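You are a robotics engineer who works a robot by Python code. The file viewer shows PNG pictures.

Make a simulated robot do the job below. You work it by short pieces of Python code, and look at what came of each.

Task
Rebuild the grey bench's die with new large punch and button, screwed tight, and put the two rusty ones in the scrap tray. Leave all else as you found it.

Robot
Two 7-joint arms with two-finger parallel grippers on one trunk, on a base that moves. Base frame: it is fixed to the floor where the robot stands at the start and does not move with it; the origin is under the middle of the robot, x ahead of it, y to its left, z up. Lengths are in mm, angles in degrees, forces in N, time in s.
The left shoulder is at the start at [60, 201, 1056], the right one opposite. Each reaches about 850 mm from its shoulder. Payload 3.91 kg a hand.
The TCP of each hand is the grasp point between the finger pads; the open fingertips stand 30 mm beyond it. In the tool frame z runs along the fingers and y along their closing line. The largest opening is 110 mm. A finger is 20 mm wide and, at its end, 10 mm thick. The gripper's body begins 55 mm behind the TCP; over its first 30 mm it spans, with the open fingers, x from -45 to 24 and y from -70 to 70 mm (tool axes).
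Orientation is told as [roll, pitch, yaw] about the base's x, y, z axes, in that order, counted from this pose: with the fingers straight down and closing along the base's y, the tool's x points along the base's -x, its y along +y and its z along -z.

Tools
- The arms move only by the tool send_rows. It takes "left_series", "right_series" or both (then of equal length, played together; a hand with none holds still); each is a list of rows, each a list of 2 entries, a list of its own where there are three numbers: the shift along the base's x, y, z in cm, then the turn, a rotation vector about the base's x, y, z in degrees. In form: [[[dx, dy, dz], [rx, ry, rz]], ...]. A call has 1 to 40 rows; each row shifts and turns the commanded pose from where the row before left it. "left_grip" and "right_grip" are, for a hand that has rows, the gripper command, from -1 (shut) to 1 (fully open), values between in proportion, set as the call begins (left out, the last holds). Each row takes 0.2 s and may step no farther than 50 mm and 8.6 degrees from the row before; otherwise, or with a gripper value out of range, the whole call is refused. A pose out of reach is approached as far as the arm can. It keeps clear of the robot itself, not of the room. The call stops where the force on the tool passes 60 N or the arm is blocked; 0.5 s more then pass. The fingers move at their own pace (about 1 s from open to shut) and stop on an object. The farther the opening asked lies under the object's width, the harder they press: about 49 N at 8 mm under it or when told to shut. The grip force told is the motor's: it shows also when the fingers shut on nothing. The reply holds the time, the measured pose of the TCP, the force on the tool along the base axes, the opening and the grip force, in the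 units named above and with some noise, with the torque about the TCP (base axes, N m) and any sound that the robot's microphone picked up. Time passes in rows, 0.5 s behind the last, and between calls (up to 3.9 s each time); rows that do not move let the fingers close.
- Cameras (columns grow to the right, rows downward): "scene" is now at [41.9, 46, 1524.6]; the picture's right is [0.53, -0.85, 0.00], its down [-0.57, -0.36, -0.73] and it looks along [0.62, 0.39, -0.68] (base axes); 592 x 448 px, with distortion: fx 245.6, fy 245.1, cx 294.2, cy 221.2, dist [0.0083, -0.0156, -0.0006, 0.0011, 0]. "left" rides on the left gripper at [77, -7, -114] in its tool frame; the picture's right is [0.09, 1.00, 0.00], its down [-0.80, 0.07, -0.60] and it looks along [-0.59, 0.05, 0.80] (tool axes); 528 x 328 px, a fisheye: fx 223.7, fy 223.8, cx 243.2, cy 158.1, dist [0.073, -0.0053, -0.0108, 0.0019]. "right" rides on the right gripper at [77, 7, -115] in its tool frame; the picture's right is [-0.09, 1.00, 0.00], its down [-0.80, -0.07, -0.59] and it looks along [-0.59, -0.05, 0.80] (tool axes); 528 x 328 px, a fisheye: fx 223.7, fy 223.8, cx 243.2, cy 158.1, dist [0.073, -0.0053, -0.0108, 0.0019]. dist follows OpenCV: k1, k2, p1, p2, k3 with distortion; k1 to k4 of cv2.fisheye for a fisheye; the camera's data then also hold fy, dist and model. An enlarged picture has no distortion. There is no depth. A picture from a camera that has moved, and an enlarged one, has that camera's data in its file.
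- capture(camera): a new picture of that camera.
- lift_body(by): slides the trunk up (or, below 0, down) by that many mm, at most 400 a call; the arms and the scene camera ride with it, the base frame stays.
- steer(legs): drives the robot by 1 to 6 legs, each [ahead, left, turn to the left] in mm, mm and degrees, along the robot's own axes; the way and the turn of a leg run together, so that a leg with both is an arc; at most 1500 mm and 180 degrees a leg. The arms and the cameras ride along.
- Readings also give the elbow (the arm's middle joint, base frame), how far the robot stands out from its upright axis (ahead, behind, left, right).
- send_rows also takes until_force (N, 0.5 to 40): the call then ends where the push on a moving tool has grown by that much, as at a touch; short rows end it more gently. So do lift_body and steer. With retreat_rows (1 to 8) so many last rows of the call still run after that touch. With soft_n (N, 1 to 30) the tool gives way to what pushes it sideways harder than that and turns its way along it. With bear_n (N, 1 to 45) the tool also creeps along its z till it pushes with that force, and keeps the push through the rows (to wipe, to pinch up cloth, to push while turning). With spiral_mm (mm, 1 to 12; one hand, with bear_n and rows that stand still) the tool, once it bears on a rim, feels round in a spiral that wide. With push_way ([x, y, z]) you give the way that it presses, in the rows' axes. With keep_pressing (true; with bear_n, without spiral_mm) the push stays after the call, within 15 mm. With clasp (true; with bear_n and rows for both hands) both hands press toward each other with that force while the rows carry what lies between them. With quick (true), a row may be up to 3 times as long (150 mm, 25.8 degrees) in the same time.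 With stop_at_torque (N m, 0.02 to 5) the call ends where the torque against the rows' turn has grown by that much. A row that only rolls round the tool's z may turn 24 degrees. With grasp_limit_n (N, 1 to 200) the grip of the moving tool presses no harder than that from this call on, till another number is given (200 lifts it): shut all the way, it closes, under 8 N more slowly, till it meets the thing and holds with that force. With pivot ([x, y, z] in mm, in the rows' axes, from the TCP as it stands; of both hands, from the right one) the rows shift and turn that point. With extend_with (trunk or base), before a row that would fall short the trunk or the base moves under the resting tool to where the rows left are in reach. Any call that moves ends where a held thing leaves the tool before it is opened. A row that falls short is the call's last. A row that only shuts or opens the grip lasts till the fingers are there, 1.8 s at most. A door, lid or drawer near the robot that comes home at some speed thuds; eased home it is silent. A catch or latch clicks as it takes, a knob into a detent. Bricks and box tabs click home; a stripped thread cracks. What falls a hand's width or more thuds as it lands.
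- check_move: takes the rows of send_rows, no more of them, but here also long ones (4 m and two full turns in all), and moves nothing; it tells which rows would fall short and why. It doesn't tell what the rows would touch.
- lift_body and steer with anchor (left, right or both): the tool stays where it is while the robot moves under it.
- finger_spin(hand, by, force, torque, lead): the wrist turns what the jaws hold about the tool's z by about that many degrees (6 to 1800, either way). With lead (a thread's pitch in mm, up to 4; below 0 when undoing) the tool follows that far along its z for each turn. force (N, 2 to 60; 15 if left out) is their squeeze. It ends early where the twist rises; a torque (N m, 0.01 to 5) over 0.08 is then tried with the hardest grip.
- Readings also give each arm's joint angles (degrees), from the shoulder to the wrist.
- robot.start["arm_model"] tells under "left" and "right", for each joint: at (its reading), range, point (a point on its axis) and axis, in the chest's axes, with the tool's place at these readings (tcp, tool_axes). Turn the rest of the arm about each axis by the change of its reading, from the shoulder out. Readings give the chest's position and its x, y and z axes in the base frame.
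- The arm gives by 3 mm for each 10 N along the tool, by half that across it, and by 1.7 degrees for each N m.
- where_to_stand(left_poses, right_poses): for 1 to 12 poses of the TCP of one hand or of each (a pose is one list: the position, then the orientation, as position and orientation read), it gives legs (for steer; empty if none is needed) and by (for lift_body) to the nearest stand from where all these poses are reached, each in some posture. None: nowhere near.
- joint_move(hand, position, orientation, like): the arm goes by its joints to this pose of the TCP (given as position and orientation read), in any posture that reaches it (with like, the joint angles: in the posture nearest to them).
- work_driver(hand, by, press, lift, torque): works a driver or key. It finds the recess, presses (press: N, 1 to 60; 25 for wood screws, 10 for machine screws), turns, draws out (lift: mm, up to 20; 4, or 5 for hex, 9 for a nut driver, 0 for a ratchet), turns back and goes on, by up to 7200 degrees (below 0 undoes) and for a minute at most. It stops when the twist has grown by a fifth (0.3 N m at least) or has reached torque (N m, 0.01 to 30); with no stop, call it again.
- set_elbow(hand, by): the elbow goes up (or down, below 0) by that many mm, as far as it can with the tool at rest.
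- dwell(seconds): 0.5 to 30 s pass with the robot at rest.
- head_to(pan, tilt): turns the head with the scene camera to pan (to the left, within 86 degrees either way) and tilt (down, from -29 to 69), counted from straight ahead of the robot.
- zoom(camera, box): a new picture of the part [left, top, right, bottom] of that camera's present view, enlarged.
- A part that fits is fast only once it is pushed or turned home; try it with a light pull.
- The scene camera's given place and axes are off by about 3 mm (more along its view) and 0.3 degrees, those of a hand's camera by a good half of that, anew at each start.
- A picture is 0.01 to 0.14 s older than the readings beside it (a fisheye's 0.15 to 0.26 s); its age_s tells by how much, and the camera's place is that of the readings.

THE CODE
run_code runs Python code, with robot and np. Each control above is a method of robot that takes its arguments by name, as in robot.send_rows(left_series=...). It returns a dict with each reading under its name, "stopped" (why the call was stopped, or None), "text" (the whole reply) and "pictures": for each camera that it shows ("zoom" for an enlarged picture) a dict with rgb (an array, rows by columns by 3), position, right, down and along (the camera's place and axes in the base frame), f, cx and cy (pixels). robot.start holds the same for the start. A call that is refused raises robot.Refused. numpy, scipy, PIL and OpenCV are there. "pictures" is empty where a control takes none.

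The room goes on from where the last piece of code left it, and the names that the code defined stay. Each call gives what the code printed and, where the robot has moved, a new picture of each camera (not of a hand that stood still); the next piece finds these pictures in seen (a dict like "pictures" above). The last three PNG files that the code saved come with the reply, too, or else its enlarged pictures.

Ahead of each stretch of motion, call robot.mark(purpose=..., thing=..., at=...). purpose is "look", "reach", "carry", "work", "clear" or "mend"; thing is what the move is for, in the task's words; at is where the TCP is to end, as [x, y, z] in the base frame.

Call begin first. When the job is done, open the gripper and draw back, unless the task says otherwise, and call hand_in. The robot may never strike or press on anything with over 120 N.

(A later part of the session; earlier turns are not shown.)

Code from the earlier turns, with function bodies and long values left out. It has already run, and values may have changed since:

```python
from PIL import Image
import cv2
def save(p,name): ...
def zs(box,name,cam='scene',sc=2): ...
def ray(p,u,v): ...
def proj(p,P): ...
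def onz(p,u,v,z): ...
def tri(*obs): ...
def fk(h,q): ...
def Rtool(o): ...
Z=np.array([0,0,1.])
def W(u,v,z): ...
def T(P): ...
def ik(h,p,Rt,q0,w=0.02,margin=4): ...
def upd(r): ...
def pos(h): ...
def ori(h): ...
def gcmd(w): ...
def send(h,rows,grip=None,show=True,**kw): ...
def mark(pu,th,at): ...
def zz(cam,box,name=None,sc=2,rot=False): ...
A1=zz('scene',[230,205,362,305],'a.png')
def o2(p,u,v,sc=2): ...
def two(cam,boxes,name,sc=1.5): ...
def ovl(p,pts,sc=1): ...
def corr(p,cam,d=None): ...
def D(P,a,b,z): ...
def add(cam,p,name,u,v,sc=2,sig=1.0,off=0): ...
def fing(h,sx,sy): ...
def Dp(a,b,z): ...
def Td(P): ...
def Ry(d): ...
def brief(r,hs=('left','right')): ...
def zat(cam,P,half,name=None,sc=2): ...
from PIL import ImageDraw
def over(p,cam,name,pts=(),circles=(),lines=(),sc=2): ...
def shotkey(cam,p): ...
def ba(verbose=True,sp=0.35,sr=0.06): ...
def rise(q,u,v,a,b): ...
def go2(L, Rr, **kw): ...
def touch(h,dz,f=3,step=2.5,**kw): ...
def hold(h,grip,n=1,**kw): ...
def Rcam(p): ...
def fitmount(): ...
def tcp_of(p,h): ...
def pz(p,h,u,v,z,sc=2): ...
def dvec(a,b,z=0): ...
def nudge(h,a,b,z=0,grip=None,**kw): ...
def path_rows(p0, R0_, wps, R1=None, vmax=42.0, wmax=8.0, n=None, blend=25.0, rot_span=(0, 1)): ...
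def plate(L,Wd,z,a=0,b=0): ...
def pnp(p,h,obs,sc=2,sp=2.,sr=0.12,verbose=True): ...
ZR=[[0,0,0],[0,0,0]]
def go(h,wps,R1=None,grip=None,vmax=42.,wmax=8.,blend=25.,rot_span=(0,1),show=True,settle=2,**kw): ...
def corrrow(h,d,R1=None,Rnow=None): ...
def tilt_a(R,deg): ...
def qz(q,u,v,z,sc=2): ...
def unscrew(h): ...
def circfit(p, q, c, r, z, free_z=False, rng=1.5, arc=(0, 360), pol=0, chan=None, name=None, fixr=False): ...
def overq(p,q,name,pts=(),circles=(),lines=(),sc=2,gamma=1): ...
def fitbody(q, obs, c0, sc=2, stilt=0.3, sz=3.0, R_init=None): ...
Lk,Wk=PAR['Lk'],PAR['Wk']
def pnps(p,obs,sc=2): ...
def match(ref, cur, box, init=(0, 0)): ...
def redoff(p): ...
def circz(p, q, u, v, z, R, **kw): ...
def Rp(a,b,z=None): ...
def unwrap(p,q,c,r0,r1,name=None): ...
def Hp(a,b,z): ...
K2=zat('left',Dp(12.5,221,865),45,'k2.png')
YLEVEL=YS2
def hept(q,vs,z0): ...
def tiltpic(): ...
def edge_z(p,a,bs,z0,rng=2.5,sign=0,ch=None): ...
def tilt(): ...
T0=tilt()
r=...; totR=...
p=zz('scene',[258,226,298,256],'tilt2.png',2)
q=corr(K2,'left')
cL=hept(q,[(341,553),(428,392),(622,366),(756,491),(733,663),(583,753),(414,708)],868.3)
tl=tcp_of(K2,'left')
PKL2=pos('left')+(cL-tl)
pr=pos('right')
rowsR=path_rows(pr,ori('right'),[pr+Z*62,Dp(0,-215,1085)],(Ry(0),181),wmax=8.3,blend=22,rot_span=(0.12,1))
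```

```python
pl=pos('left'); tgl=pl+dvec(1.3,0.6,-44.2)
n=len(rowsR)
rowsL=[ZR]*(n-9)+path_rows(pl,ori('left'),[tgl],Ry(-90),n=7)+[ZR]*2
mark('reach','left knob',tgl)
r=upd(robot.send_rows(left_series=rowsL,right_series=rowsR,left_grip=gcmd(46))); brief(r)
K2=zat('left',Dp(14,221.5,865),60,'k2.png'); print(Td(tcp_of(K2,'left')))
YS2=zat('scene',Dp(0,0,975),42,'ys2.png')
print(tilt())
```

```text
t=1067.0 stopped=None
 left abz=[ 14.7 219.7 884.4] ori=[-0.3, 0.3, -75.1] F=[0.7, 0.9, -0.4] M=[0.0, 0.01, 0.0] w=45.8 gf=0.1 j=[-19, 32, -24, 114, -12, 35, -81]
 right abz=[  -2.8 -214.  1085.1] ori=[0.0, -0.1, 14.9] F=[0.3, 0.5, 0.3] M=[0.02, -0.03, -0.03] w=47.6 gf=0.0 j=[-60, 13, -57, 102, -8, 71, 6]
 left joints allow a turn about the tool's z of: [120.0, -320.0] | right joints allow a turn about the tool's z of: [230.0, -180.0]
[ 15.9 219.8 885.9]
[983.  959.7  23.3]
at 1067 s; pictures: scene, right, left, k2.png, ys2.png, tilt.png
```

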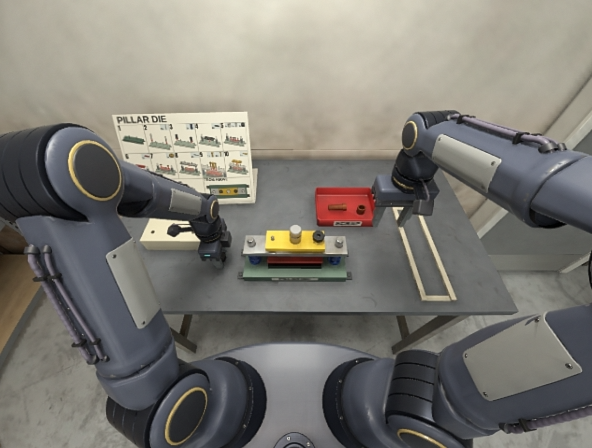

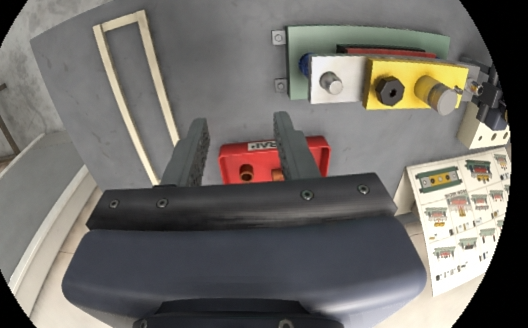

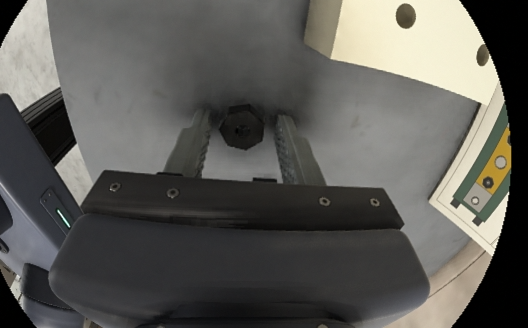

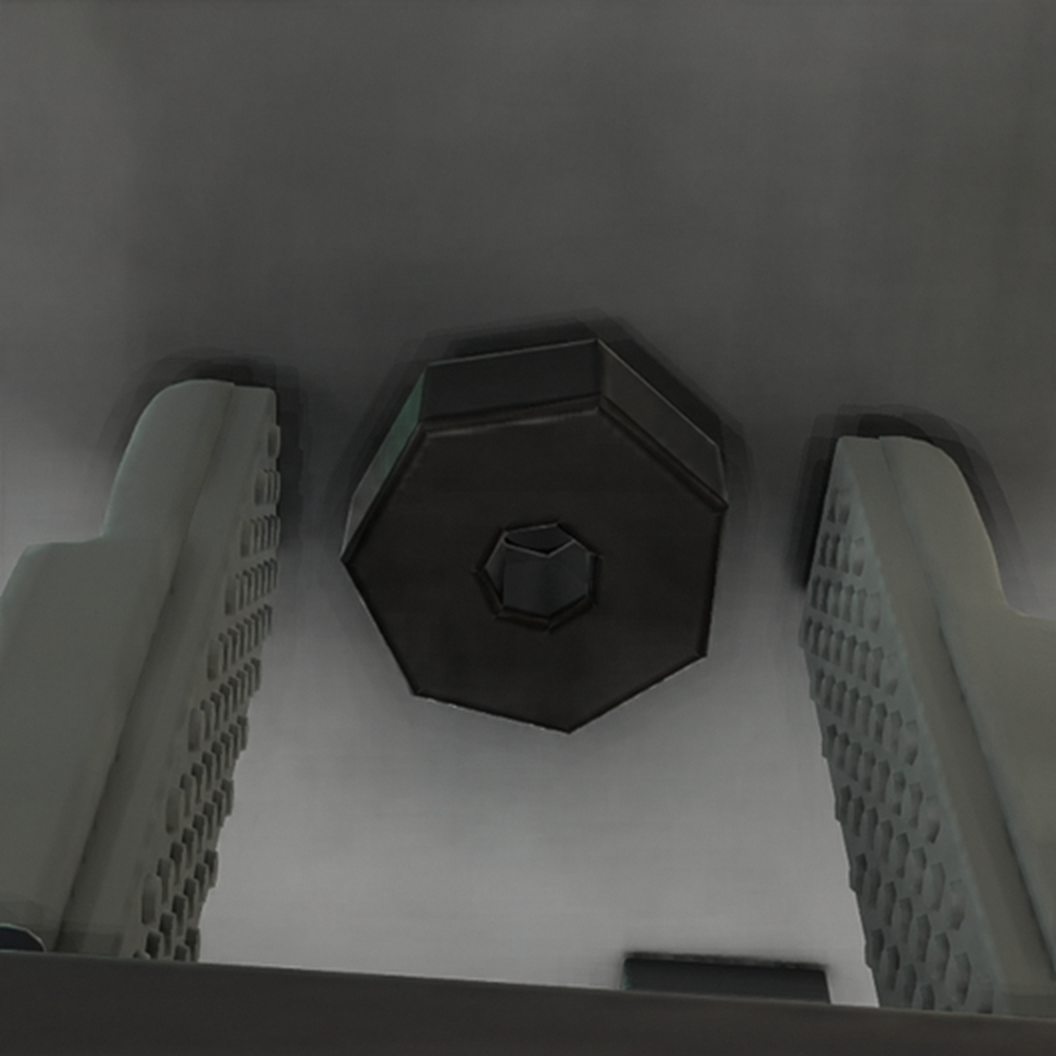

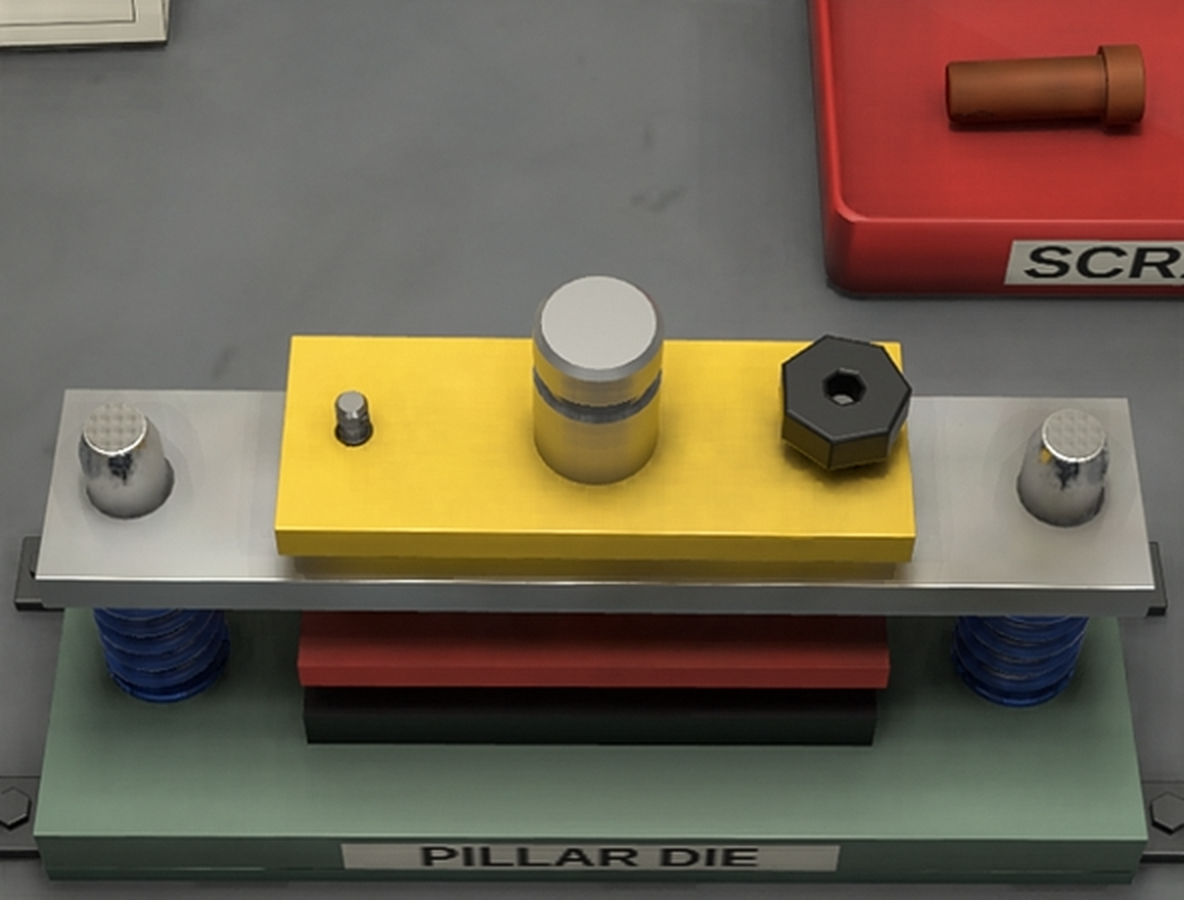

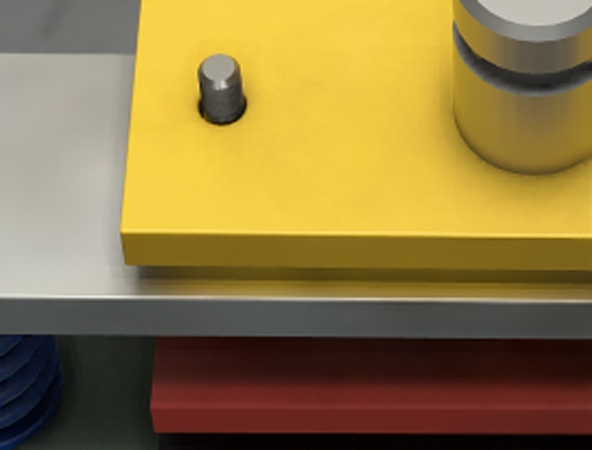

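```python
q=corr(K2,'left')
cL=hept(q,[(341,561),(420,420),(600,395),(727,507),(707,657),(570,734),(413,693)],868.6)
off=cL-tcp_of(K2,'left'); print(Td(cL)-Td(tcp_of(K2,'left')))
d=np.array([off[0],off[1],-1.3])
if np.linalg.norm(d[:2])<4:
    r=send('left',[corrrow('left',d),ZR])
    r=hold('left',0,1,grasp_limit_n=25)
    K2=zat('left',Dp(14,221.5,865),60,'k2.png'); print(Td(tcp_of(K2,'left')))
    assert 26<r['left_grip_width']<33
    pl=pos('left'); zgL=pl[2]
    mark('carry','left knob',Dp(0,57.5,1024))
    r=go('left',[pl+Z*155,Dp(-1,90,1052),Dp(-1.2,56.5,1038.5)],Ry(-90),blend=55.,settle=3)
    K3=zat('left',Dp(0,57.5,1005),75,'k3.png'); print(Td(tcp_of(K3,'left')))
```

```text
hept [ 14.8 221.4 868.6] R [15.9 16.  15.9 15.8 16.  15.9 15.7] z for R16 867.7
[ -1.1   1.6 -17.3]
t=1067.4 stopped=None
 left abz=[ 13.2 221.3 884.3] ori=[-0.3, 0.3, -75.1] F=[1.4, 0.3, -0.1] M=[-0.01, 0.0, 0.02] w=45.8 gf=0.0 j=[-18, 32, -24, 114, -12, 35, -81]
 left joints allow a turn about the tool's z of: [120.0, -320.0]
t=1069.1 stopped=None
 left abz=[ 13.6 221.4 884.6] ori=[-0.1, 0.3, -75.0] F=[0.6, 0.3, -0.2] M=[-0.01, 0.02, -0.02] w=31.0 gf=23.3 j=[-18, 32, -24, 114, -12, 35, -81]
 left joints allow a turn about the tool's z of: [120.0, -320.0]
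[ 14.4 221.4 883.8]
t=1072.0 stopped=None
 left abz=[  -1.6   57.2 1038.3] ori=[0.0, -0.1, -75.0] F=[0.8, 0.0, 0.1] M=[0.0, 0.01, -0.02] w=31.0 gf=23.4 j=[-43, 24, -17, 102, -11, 63, -56]
 left joints allow a turn about the tool's z of: [130.0, -300.0]
[  -0.2   59.3 1037.6]
at 1072 s; pictures: scene, left, k2.png, k3.png
```

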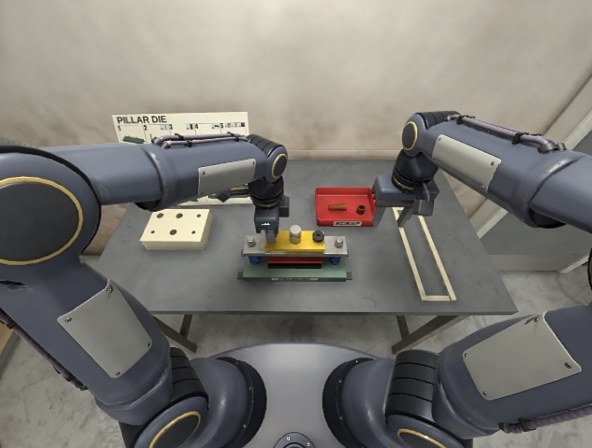

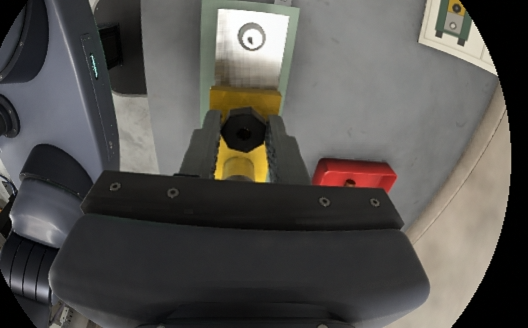

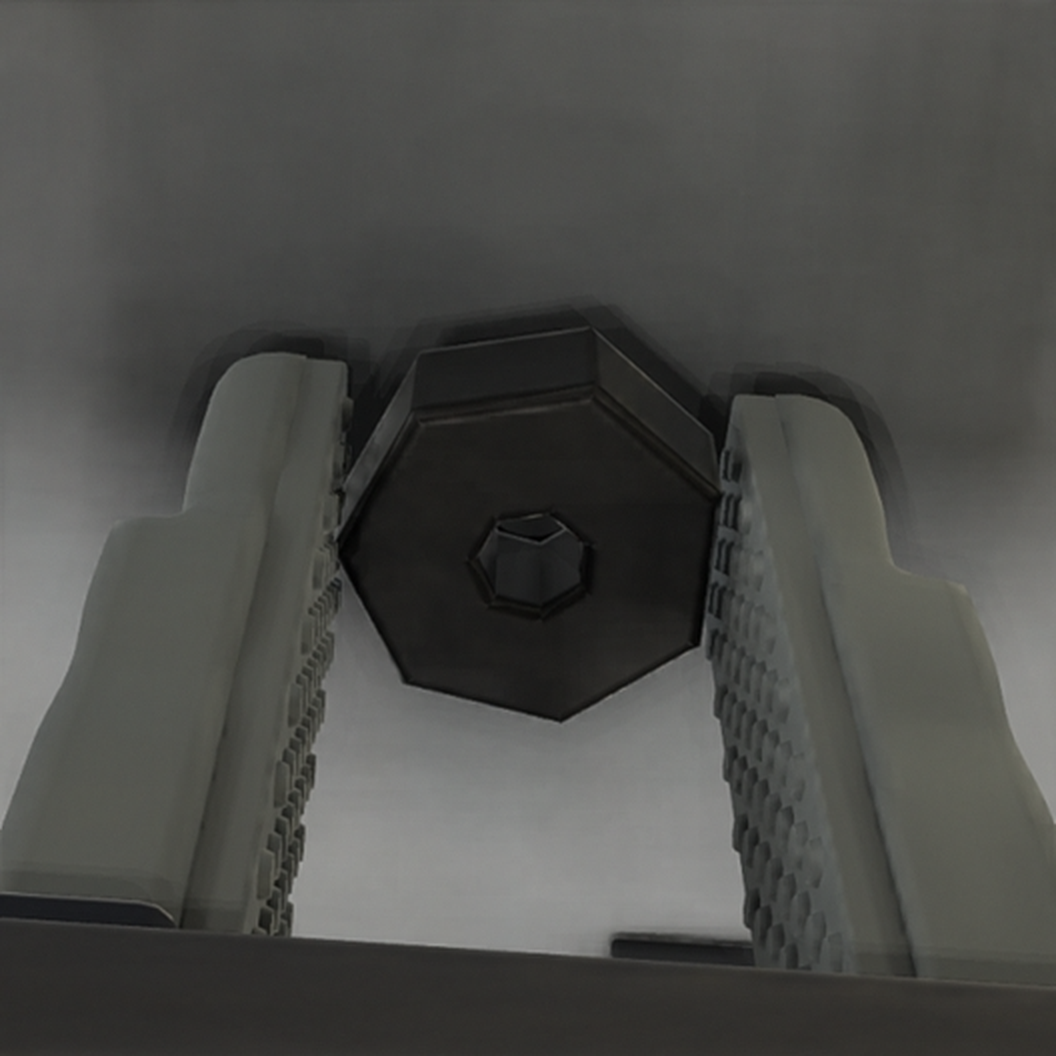

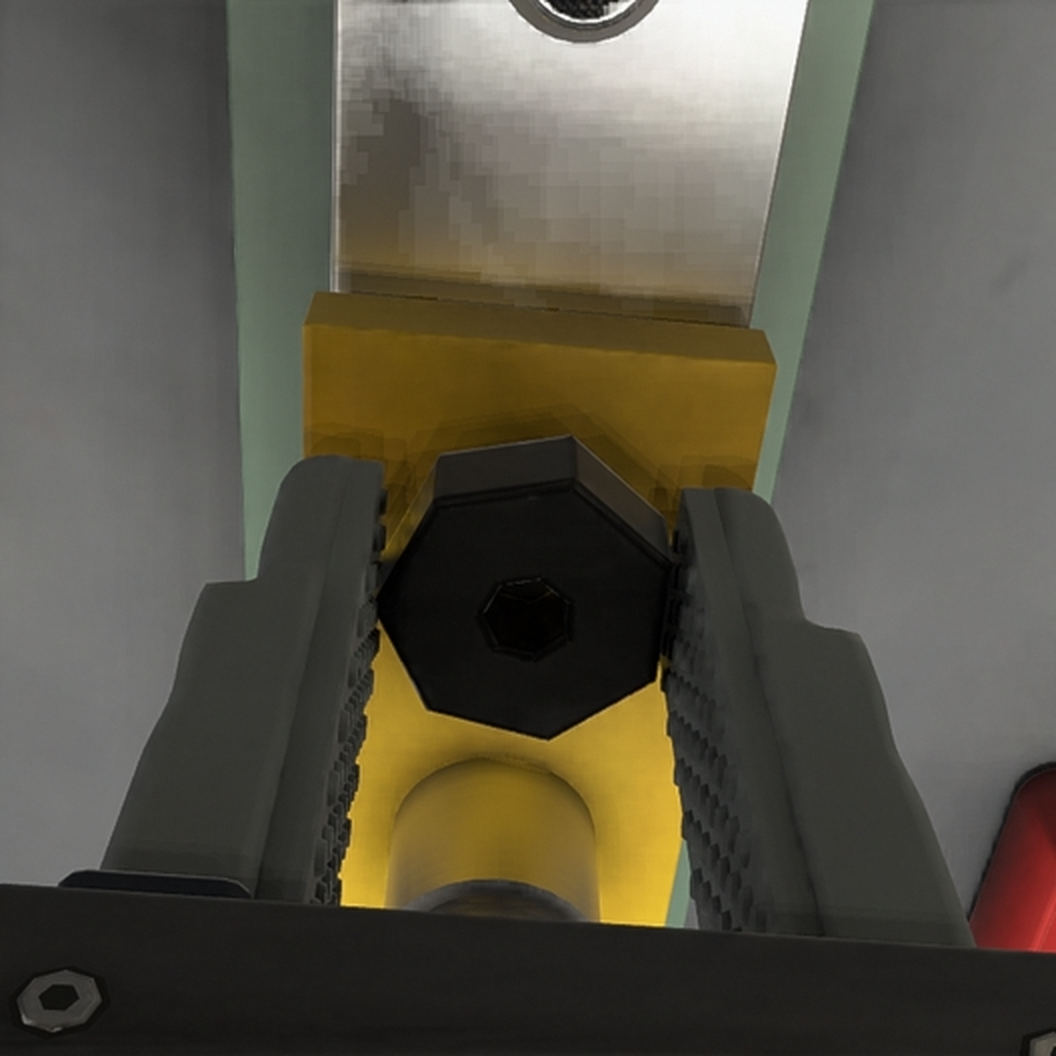

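```python
q=corr(K3,'left')
vs=[(376,609),(434,492),(576,476),(675,565),(658,679),(549,741),(427,709)]
c=hept(q,vs,1037.6-16.4)
for z in (983.5,984.4,985.5):
    e1=qz(q,304,323,z); e2=qz(q,776,364,z); print(z,Td(e1),Td(e2),np.linalg.norm(e1-e2),Td((e1+e2)/2-dvec(0,17)))
# stud against the hole, from the scene picture taken before
qs=corr(YS2,'scene')
print('stud',Td(qz(qs,351,403,995.6)),'hole',Td(qz(qs,353.5,429,983.8)),'corners',Td(qz(qs,292,336,983.8)),Td(qz(qs,275,529,983.8)))
```

```text
hept [  -0.1   59.4 1021.2] R [15.7 16.6 16.2 16.  16.1 16.3 16.1] z for R16 1022.4
983.5 [-27.8  74.6 983.5] [ 28.5  74.4 983.5] 56.31202167492127 [  0.4  57.5 983.5]
984.4 [-27.7  74.9 984.4] [ 28.4  74.7 984.4] 56.00788811759428 [  0.4  57.8 984.4]
985.5 [-27.5  75.3 985.5] [ 28.1  75.1 985.5] 55.6361693253058 [  0.3  58.2 985.5]
stud [ -0.1  57.3 995.6] hole [  0.4  57.5 983.8] corners [ 27.8  74.3 983.8] [-27.8  74.3 983.8]
at 1072 s; pictures: none, as the robot has not moved
```

```python
r=send('left',[corrrow('left',dvec(0.2,-1.8,-2.8)),ZR,ZR])
K3=zat('left',Dp(0,57.5,1005),75,'k3.png'); print(Td(tcp_of(K3,'left')))
```

```text
t=1072.7 stopped=None
 left abz=[  -1.8   55.6 1034.7] ori=[0.0, -0.1, -75.0] F=[1.0, -0.2, -0.5] M=[0.0, -0.03, 0.02] w=31.0 gf=23.5 j=[-43, 25, -16, 102, -11, 63, -56]
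 left joints allow a turn about the tool's z of: [130.0, -300.0]
[  -1.2   55.6 1034.7]
at 1073 s; pictures: scene, k3.png
```

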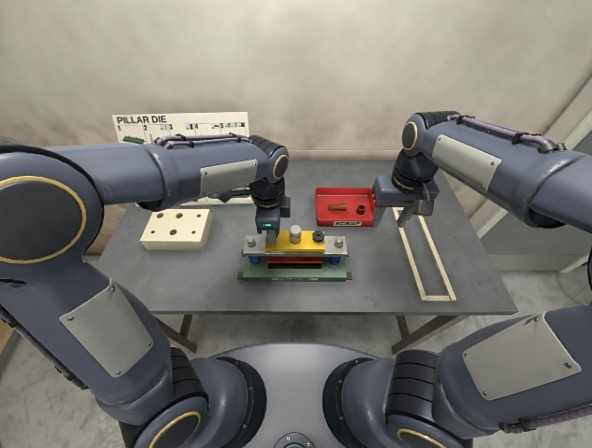

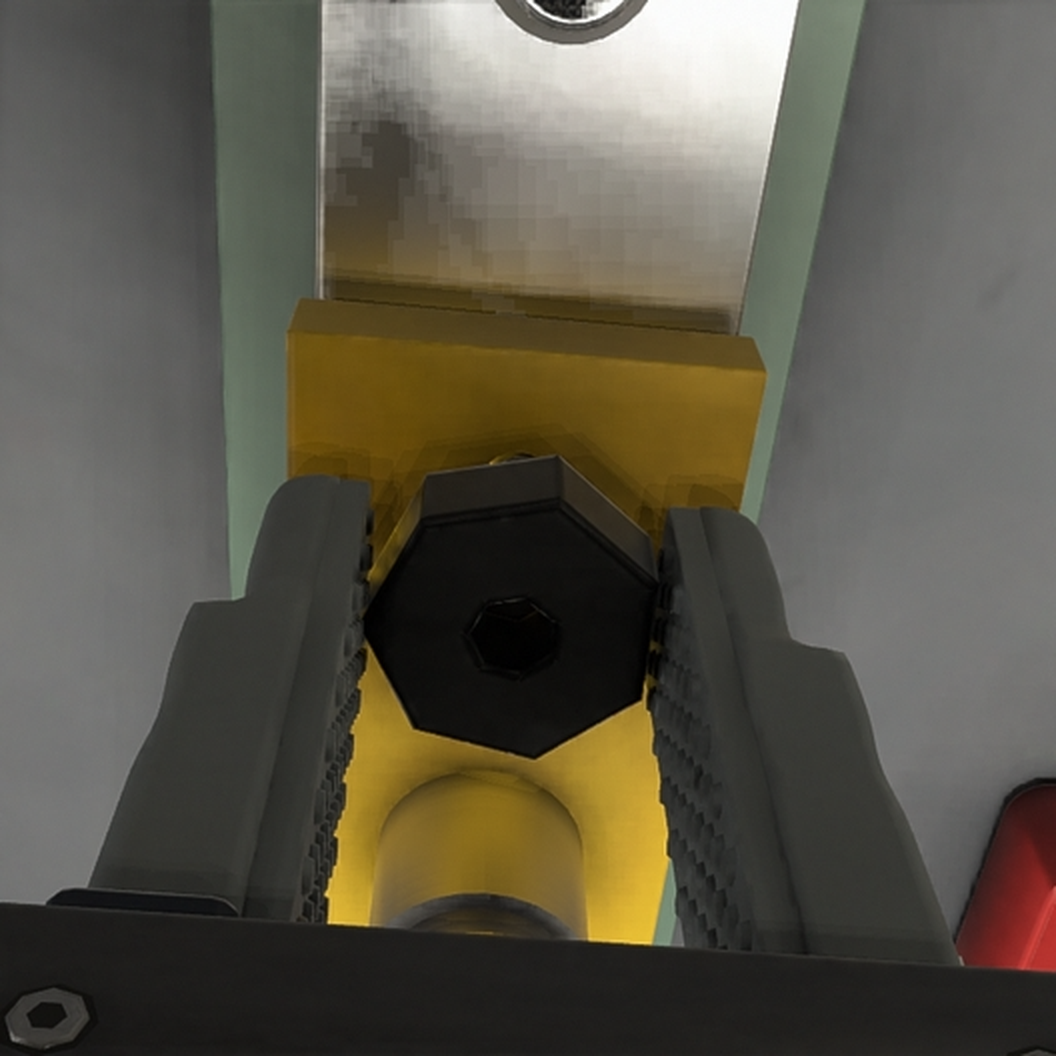

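```python
q=corr(K3,'left')
vs=[(362,629),(420,514),(561,496),(660,585),(643,699),(535,760),(413,728)]
c=hept(q,vs,1034.7-15.2)
e1=qz(q,288,330,985.0); e2=qz(q,766,372,985.0); st=(e1+e2)/2-dvec(0.3,17); print(Td(st),np.linalg.norm(e1-e2))
off=st-c; off[2]=0; print('off',Td(st)-Td(c))
if np.linalg.norm(off)<2.5:
    rows=[corrrow('left',off*0.85-Z*0.3),corrrow('left',-Z*0.8)]+[[[0,0,-0.12],[0,0,0]]]*11
    r=send('left',rows,until_force=4)
    K3=zat('left',Dp(0,57.5,1000),75,'k3.png'); print(Td(tcp_of(K3,'left')))
    KS=zat('scene',Dp(0,58,1000),22,'ks.png')
```

```text
hept [  -1.2   56.3 1019.5] R [15.6 16.4 16.1 15.9 15.9 16.1 15.9] z for R16 1019.4
[ -1.1  56.9 985. ] 55.44333366077486
off [  0.1   0.6 -34.5]
t=1075.7 stopped=stopped in row 12 (left hand): the force on the tool changed by as much as was asked; the commanded pose now lies on the row's line, as far along as the tool got
 left abz=[  -1.3   57.5 1025.7] ori=[0.1, 0.0, -75.0] F=[3.0, 1.5, -1.0] M=[-0.01, -0.08, 0.0] w=31.0 gf=23.1 j=[-43, 25, -16, 103, -11, 61, -56]
 left joints allow a turn about the tool's z of: [130.0, -290.0] | stopped in row 12 (left hand): the force on the tool changed by as much as was asked; the commanded pose now lies on the row's line, as far along as the tool got
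[   1.1   56.9 1025.5]
at 1076 s; pictures: scene, left, k3.png, ks.png
```

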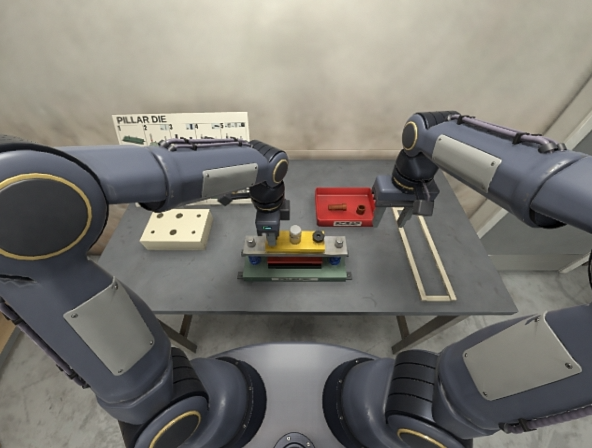

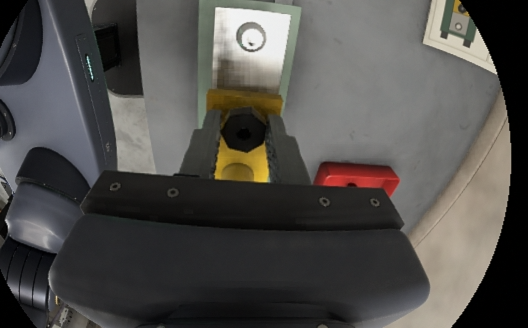

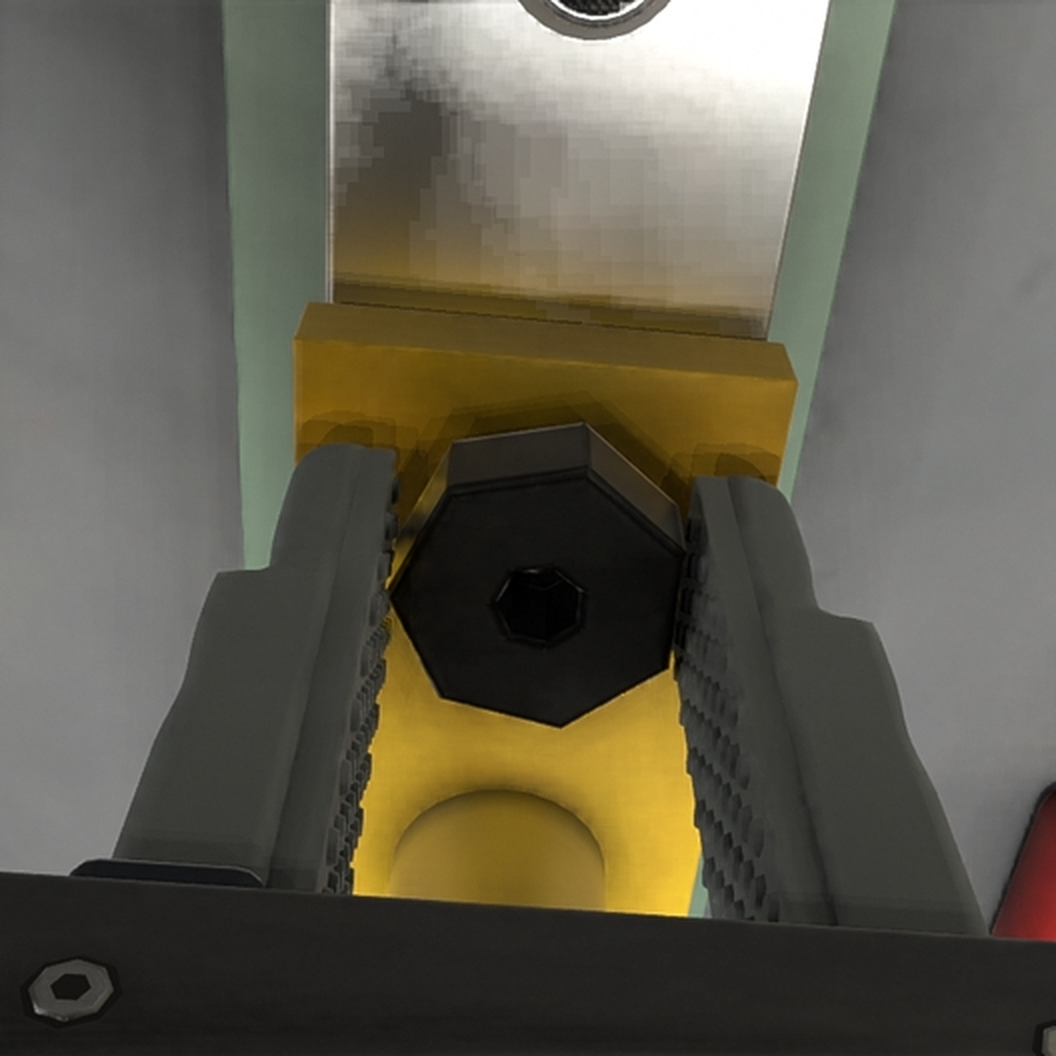

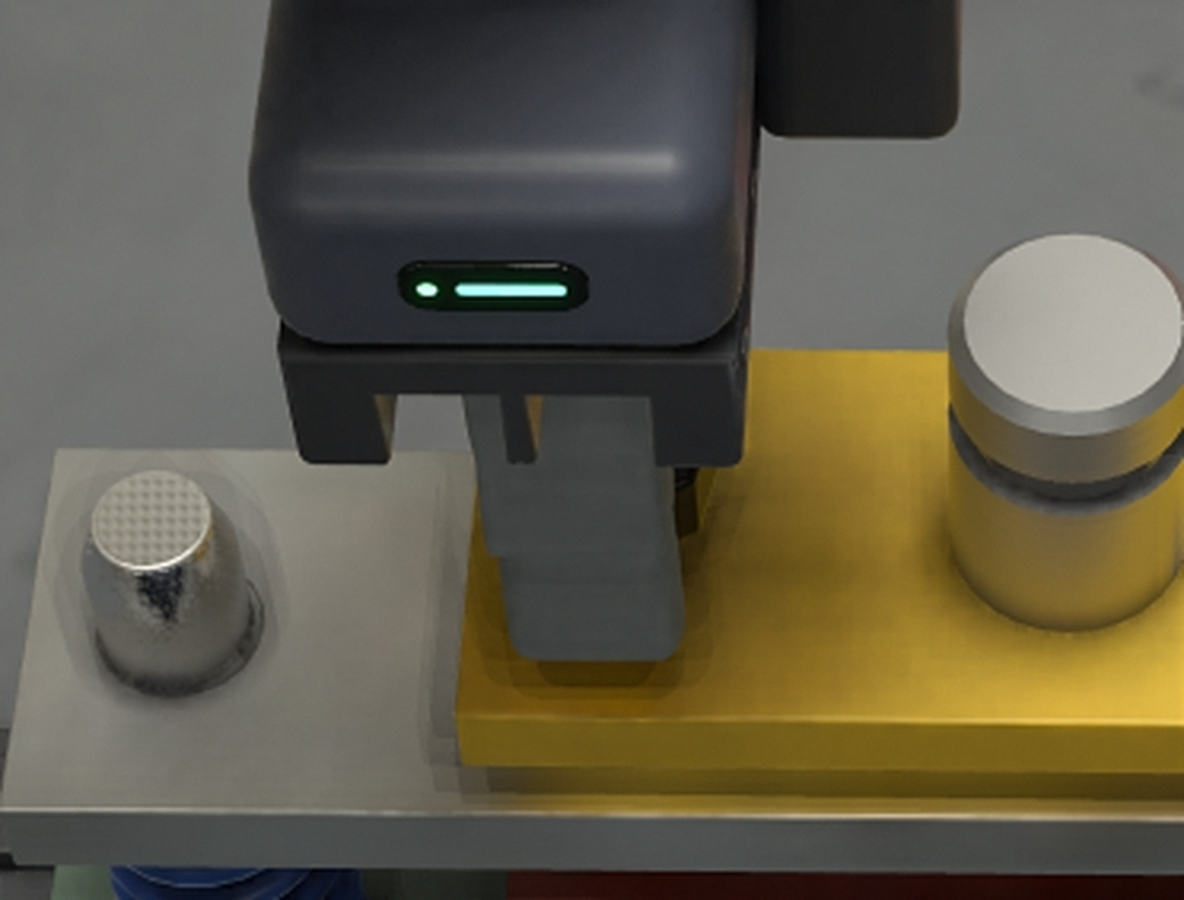

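```python
mark('work','left knob',Dp(0,57.5,1020))
for i in range(2):
    r=upd(robot.finger_spin(hand='left',by=1800 if i==0 else 900,force=20,torque=0.6,lead=1.25)); brief(r,('left',))
    if r['stopped'] or 'twist' in r['text']: break
K3=zat('left',Dp(0,57.5,1000),75,'k3.png'); print(Td(tcp_of(K3,'left')))
YS2=zat('scene',Dp(0,0,975),42,'ys2.png')
```

```text
t=1136.0 stopped=None
 left abz=[  -0.8   57.6 1021.3] ori=[-0.6, -0.6, 174.3] F=[-0.6, 0.4, 0.1] M=[0.05, 0.05, 0.0] w=48.4 gf=0.1 j=[-7, 28, 29, 102, -32, 69, -148]
 fingers rolled: 1010.0 | strokes: 7
t=1189.4 stopped=it turns too hard, or the strokes slip, at about 0.54 N m
 left abz=[   0.8   55.7 1022.1] ori=[0.3, 0.9, -30.2] F=[0.1, -0.3, -0.2] M=[-0.01, 0.0, -0.01] w=47.9 gf=0.1 j=[-26, 26, 5, 102, -22, 64, -2]
 fingers rolled: 350.0 | strokes: 5 | stopped: it turns too hard, or the strokes slip, at about 0.54 N m
[   0.2   58.  1022.1]
at 1189 s; pictures: scene, left, k3.png, ys2.png
```

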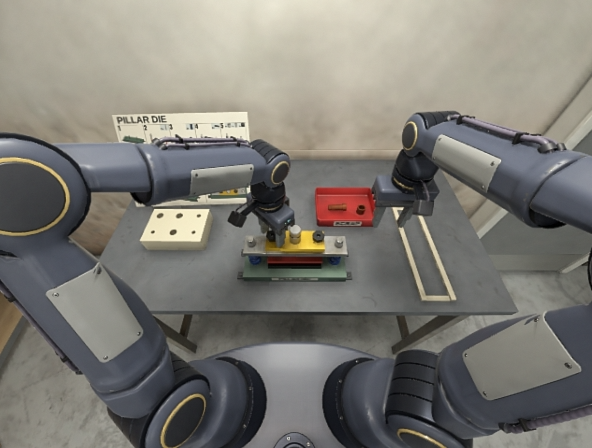

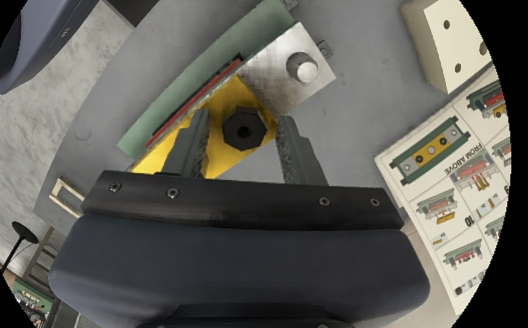

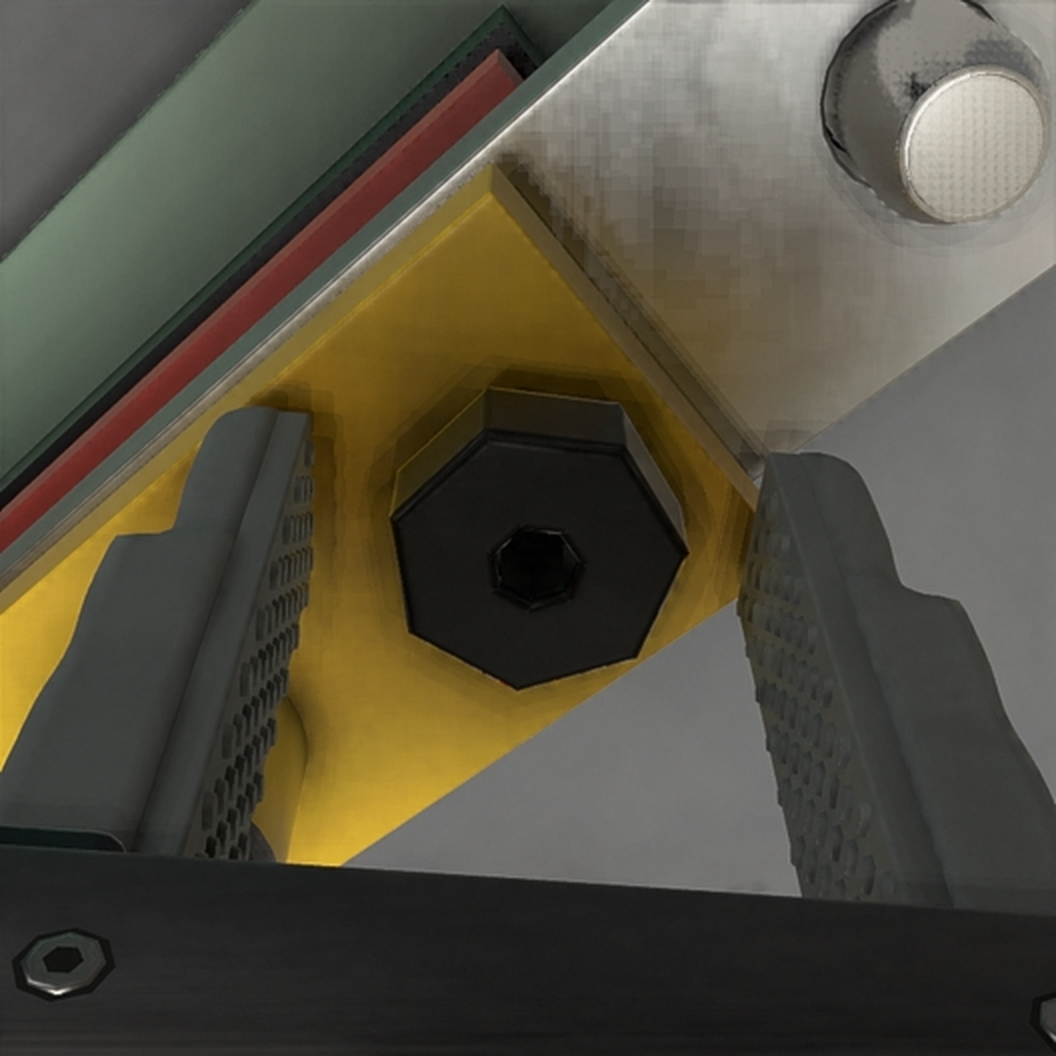

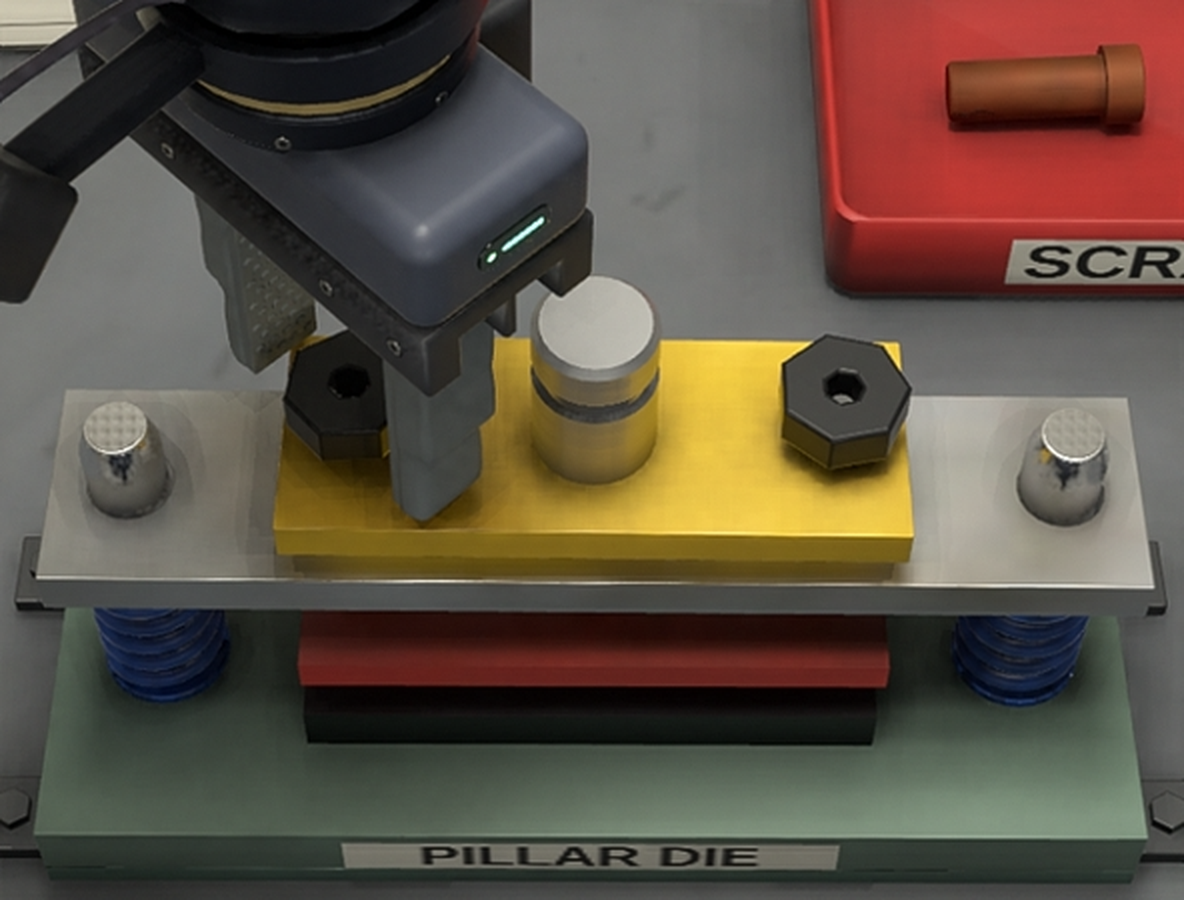

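```python
KLs=zat('scene',Dp(0,58,995),11,'kl.png')
KRs=zat('scene',Dp(0,-58,995),11,'kr.png')
K7=zz('right',[330,40,480,130],'k7.png')
print(tilt())
for nm in ['A1','B1','C1','A2','A3','B2','Bf','B3','B4','B5','B6','A4','B7','B8','As','C3','C4','C5','C6']:
    o=globals()[nm]
    if isinstance(o,dict) and 'rgb' in o: print(nm,o['rgb'].shape,Td(o['position']),round(o['f']),np.round(proj(o,Dp(0,58,1004))[0]),np.round(proj(o,Dp(0,-58,1004))[0]))
```

```text
[982.7 959.7  23. ]
A1 (450, 592, 3) [-352.6    0.5 1512. ] 1102 [185. 134.] [392. 134.]
B1 (528, 528, 3) [-178.5 -244.4 1237.4] 410 [392. 335.] [214. 347.]
C1 (528, 528, 3) [-125.6  391.4 1181. ] 406 [ 52. 357.] [-210.  338.]
A2 (450, 592, 3) [-352.6    0.5 1512. ] 1038 [-333.  182.] [-138.  181.]
A3 (450, 592, 3) [-352.6    0.5 1512. ] 1110 [823. 258.] [1032.  257.]
B2 (528, 528, 3) [-178.5 -244.4 1237.4] 1970 [2300.  243.] [1447.  302.]
B3 (528, 528, 3) [ -75.9  -53.6 1184.1] 690 [651. 259.] [219. 296.]
B4 (528, 528, 3) [ -75.9  -53.6 1184.1] 328 [370. 301.] [165. 318.]
B5 (528, 528, 3) [ -75.9  -53.6 1184.1] 823 [190. 343.] [-326.  386.]
B6 (528, 528, 3) [  77.3  -65.3 1134.2] 1132 [-543.  343.] [291. 278.]
A4 (450, 592, 3) [-351.8    1.2 1512.3] 1839 [-55. 220.] [291. 220.]
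B7 (528, 528, 3) [  77.3  -65.3 1134.2] 484 [260. 419.] [617. 391.]
B8 (528, 528, 3) [  77.3  -65.3 1134.2] 738 [-473.  538.] [ 71. 496.]
As (450, 592, 3) [-350.4    1.5 1512.8] 1314 [-137.  302.] [110. 302.]
C3 (528, 528, 3) [ -76.1   51.3 1186.3] 685 [325. 309.] [-99. 272.]
C4 (528, 528, 3) [ -76.1   51.3 1186.3] 620 [694. 424.] [309. 391.]
C5 (528, 528, 3) [ -76.1   51.3 1186.3] 964 [ 29. 440.] [-569.  389.]
C6 (528, 528, 3) [ -76.7   50.1 1133.3] 1129 [263. 291.] [-643.  220.]
at 1189 s; pictures: kr.png, k7.png, tilt.png
```

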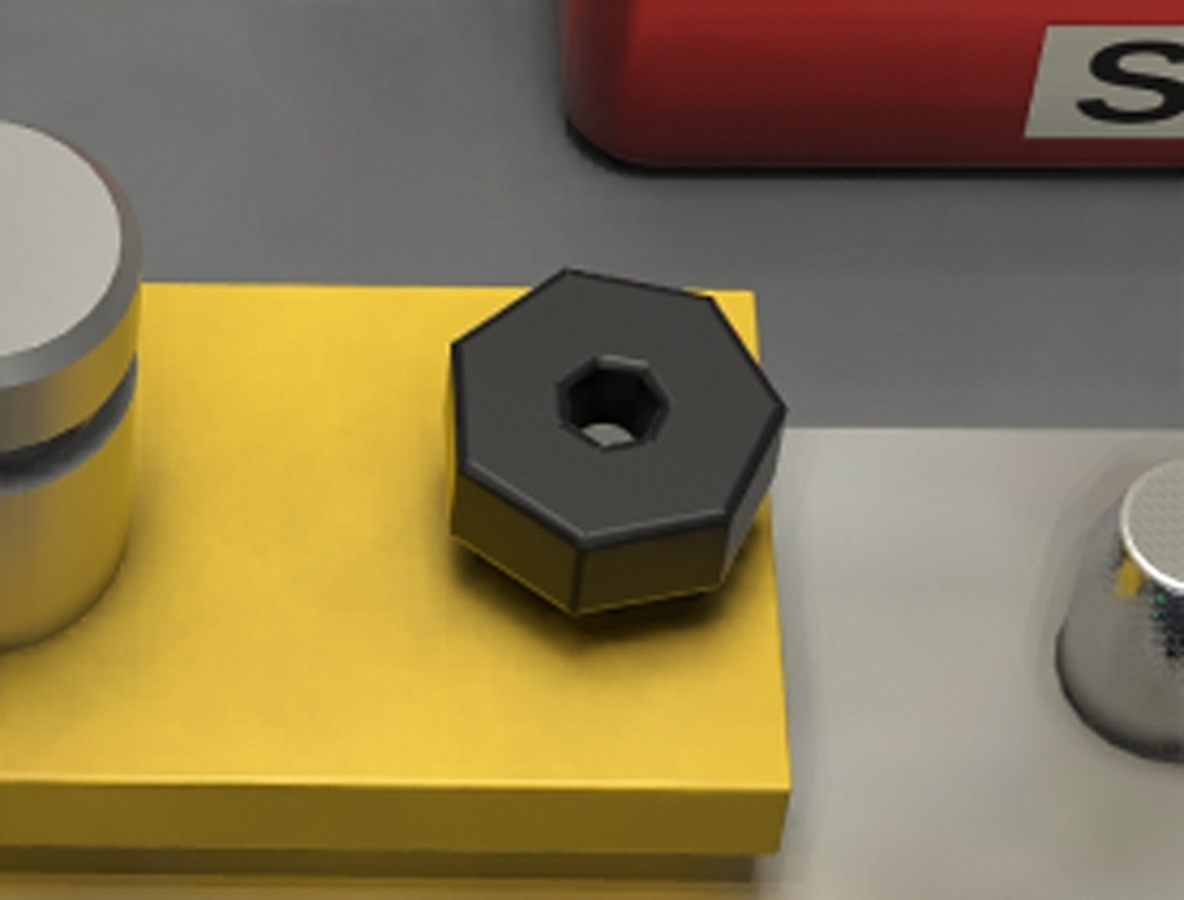

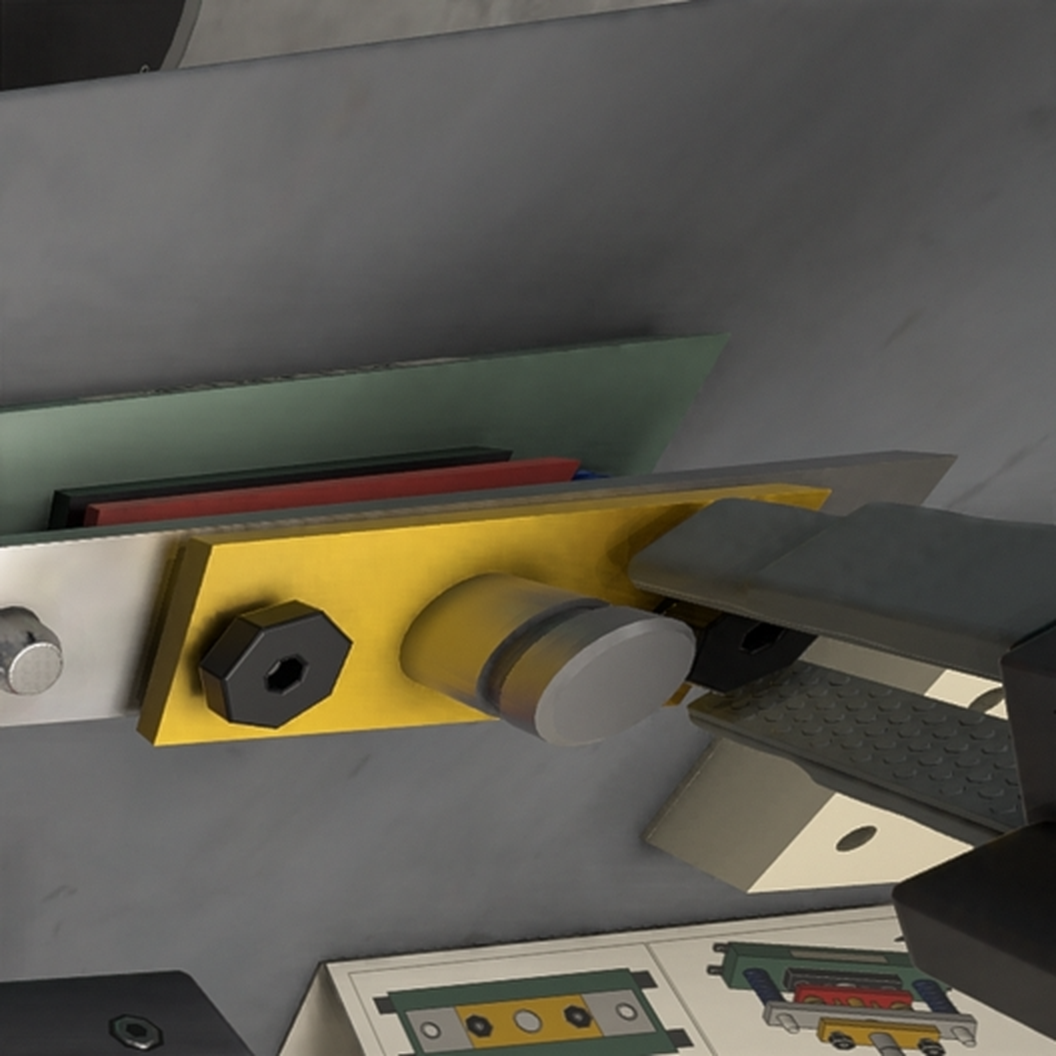

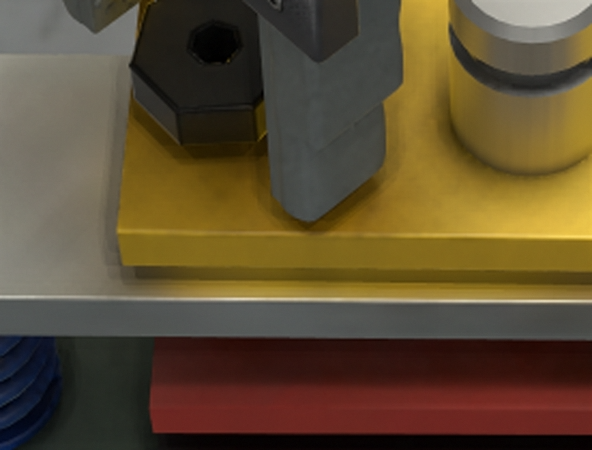

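```python
def rectify(p,cam,b0,b1,a0,a1,z,s=10):
    q=corr(p,cam); bs=np.arange(b0,b1,-1/s); as_=np.arange(a0,a1,-1/s)
    Bm,Am=np.meshgrid(bs,as_); P=Dp(0,0,z)+Am.reshape(-1,1)*dvec(1,0)+Bm.reshape(-1,1)*dvec(0,1)
    uv=proj(q,P).astype(np.float32)
    return cv2.remap(np.asarray(p['rgb']).astype(np.uint8),uv[:,0].reshape(Am.shape),uv[:,1].reshape(Am.shape),cv2.INTER_CUBIC)
now=zat('scene',Dp(0,0,990),27)
im=np.vstack([rectify(x,'scene',90,-90,30,-70,1004.2,7) for x in (A1,now)])
im=Image.fromarray(im); dr=ImageDraw.Draw(im)
for k in (0,700):
    dr.line([(0,k+210),(1260,k+210)],fill=(255,0,0))
im.save('cmp.png')
```

```text
at 1189 s; pictures: cmp.png
```

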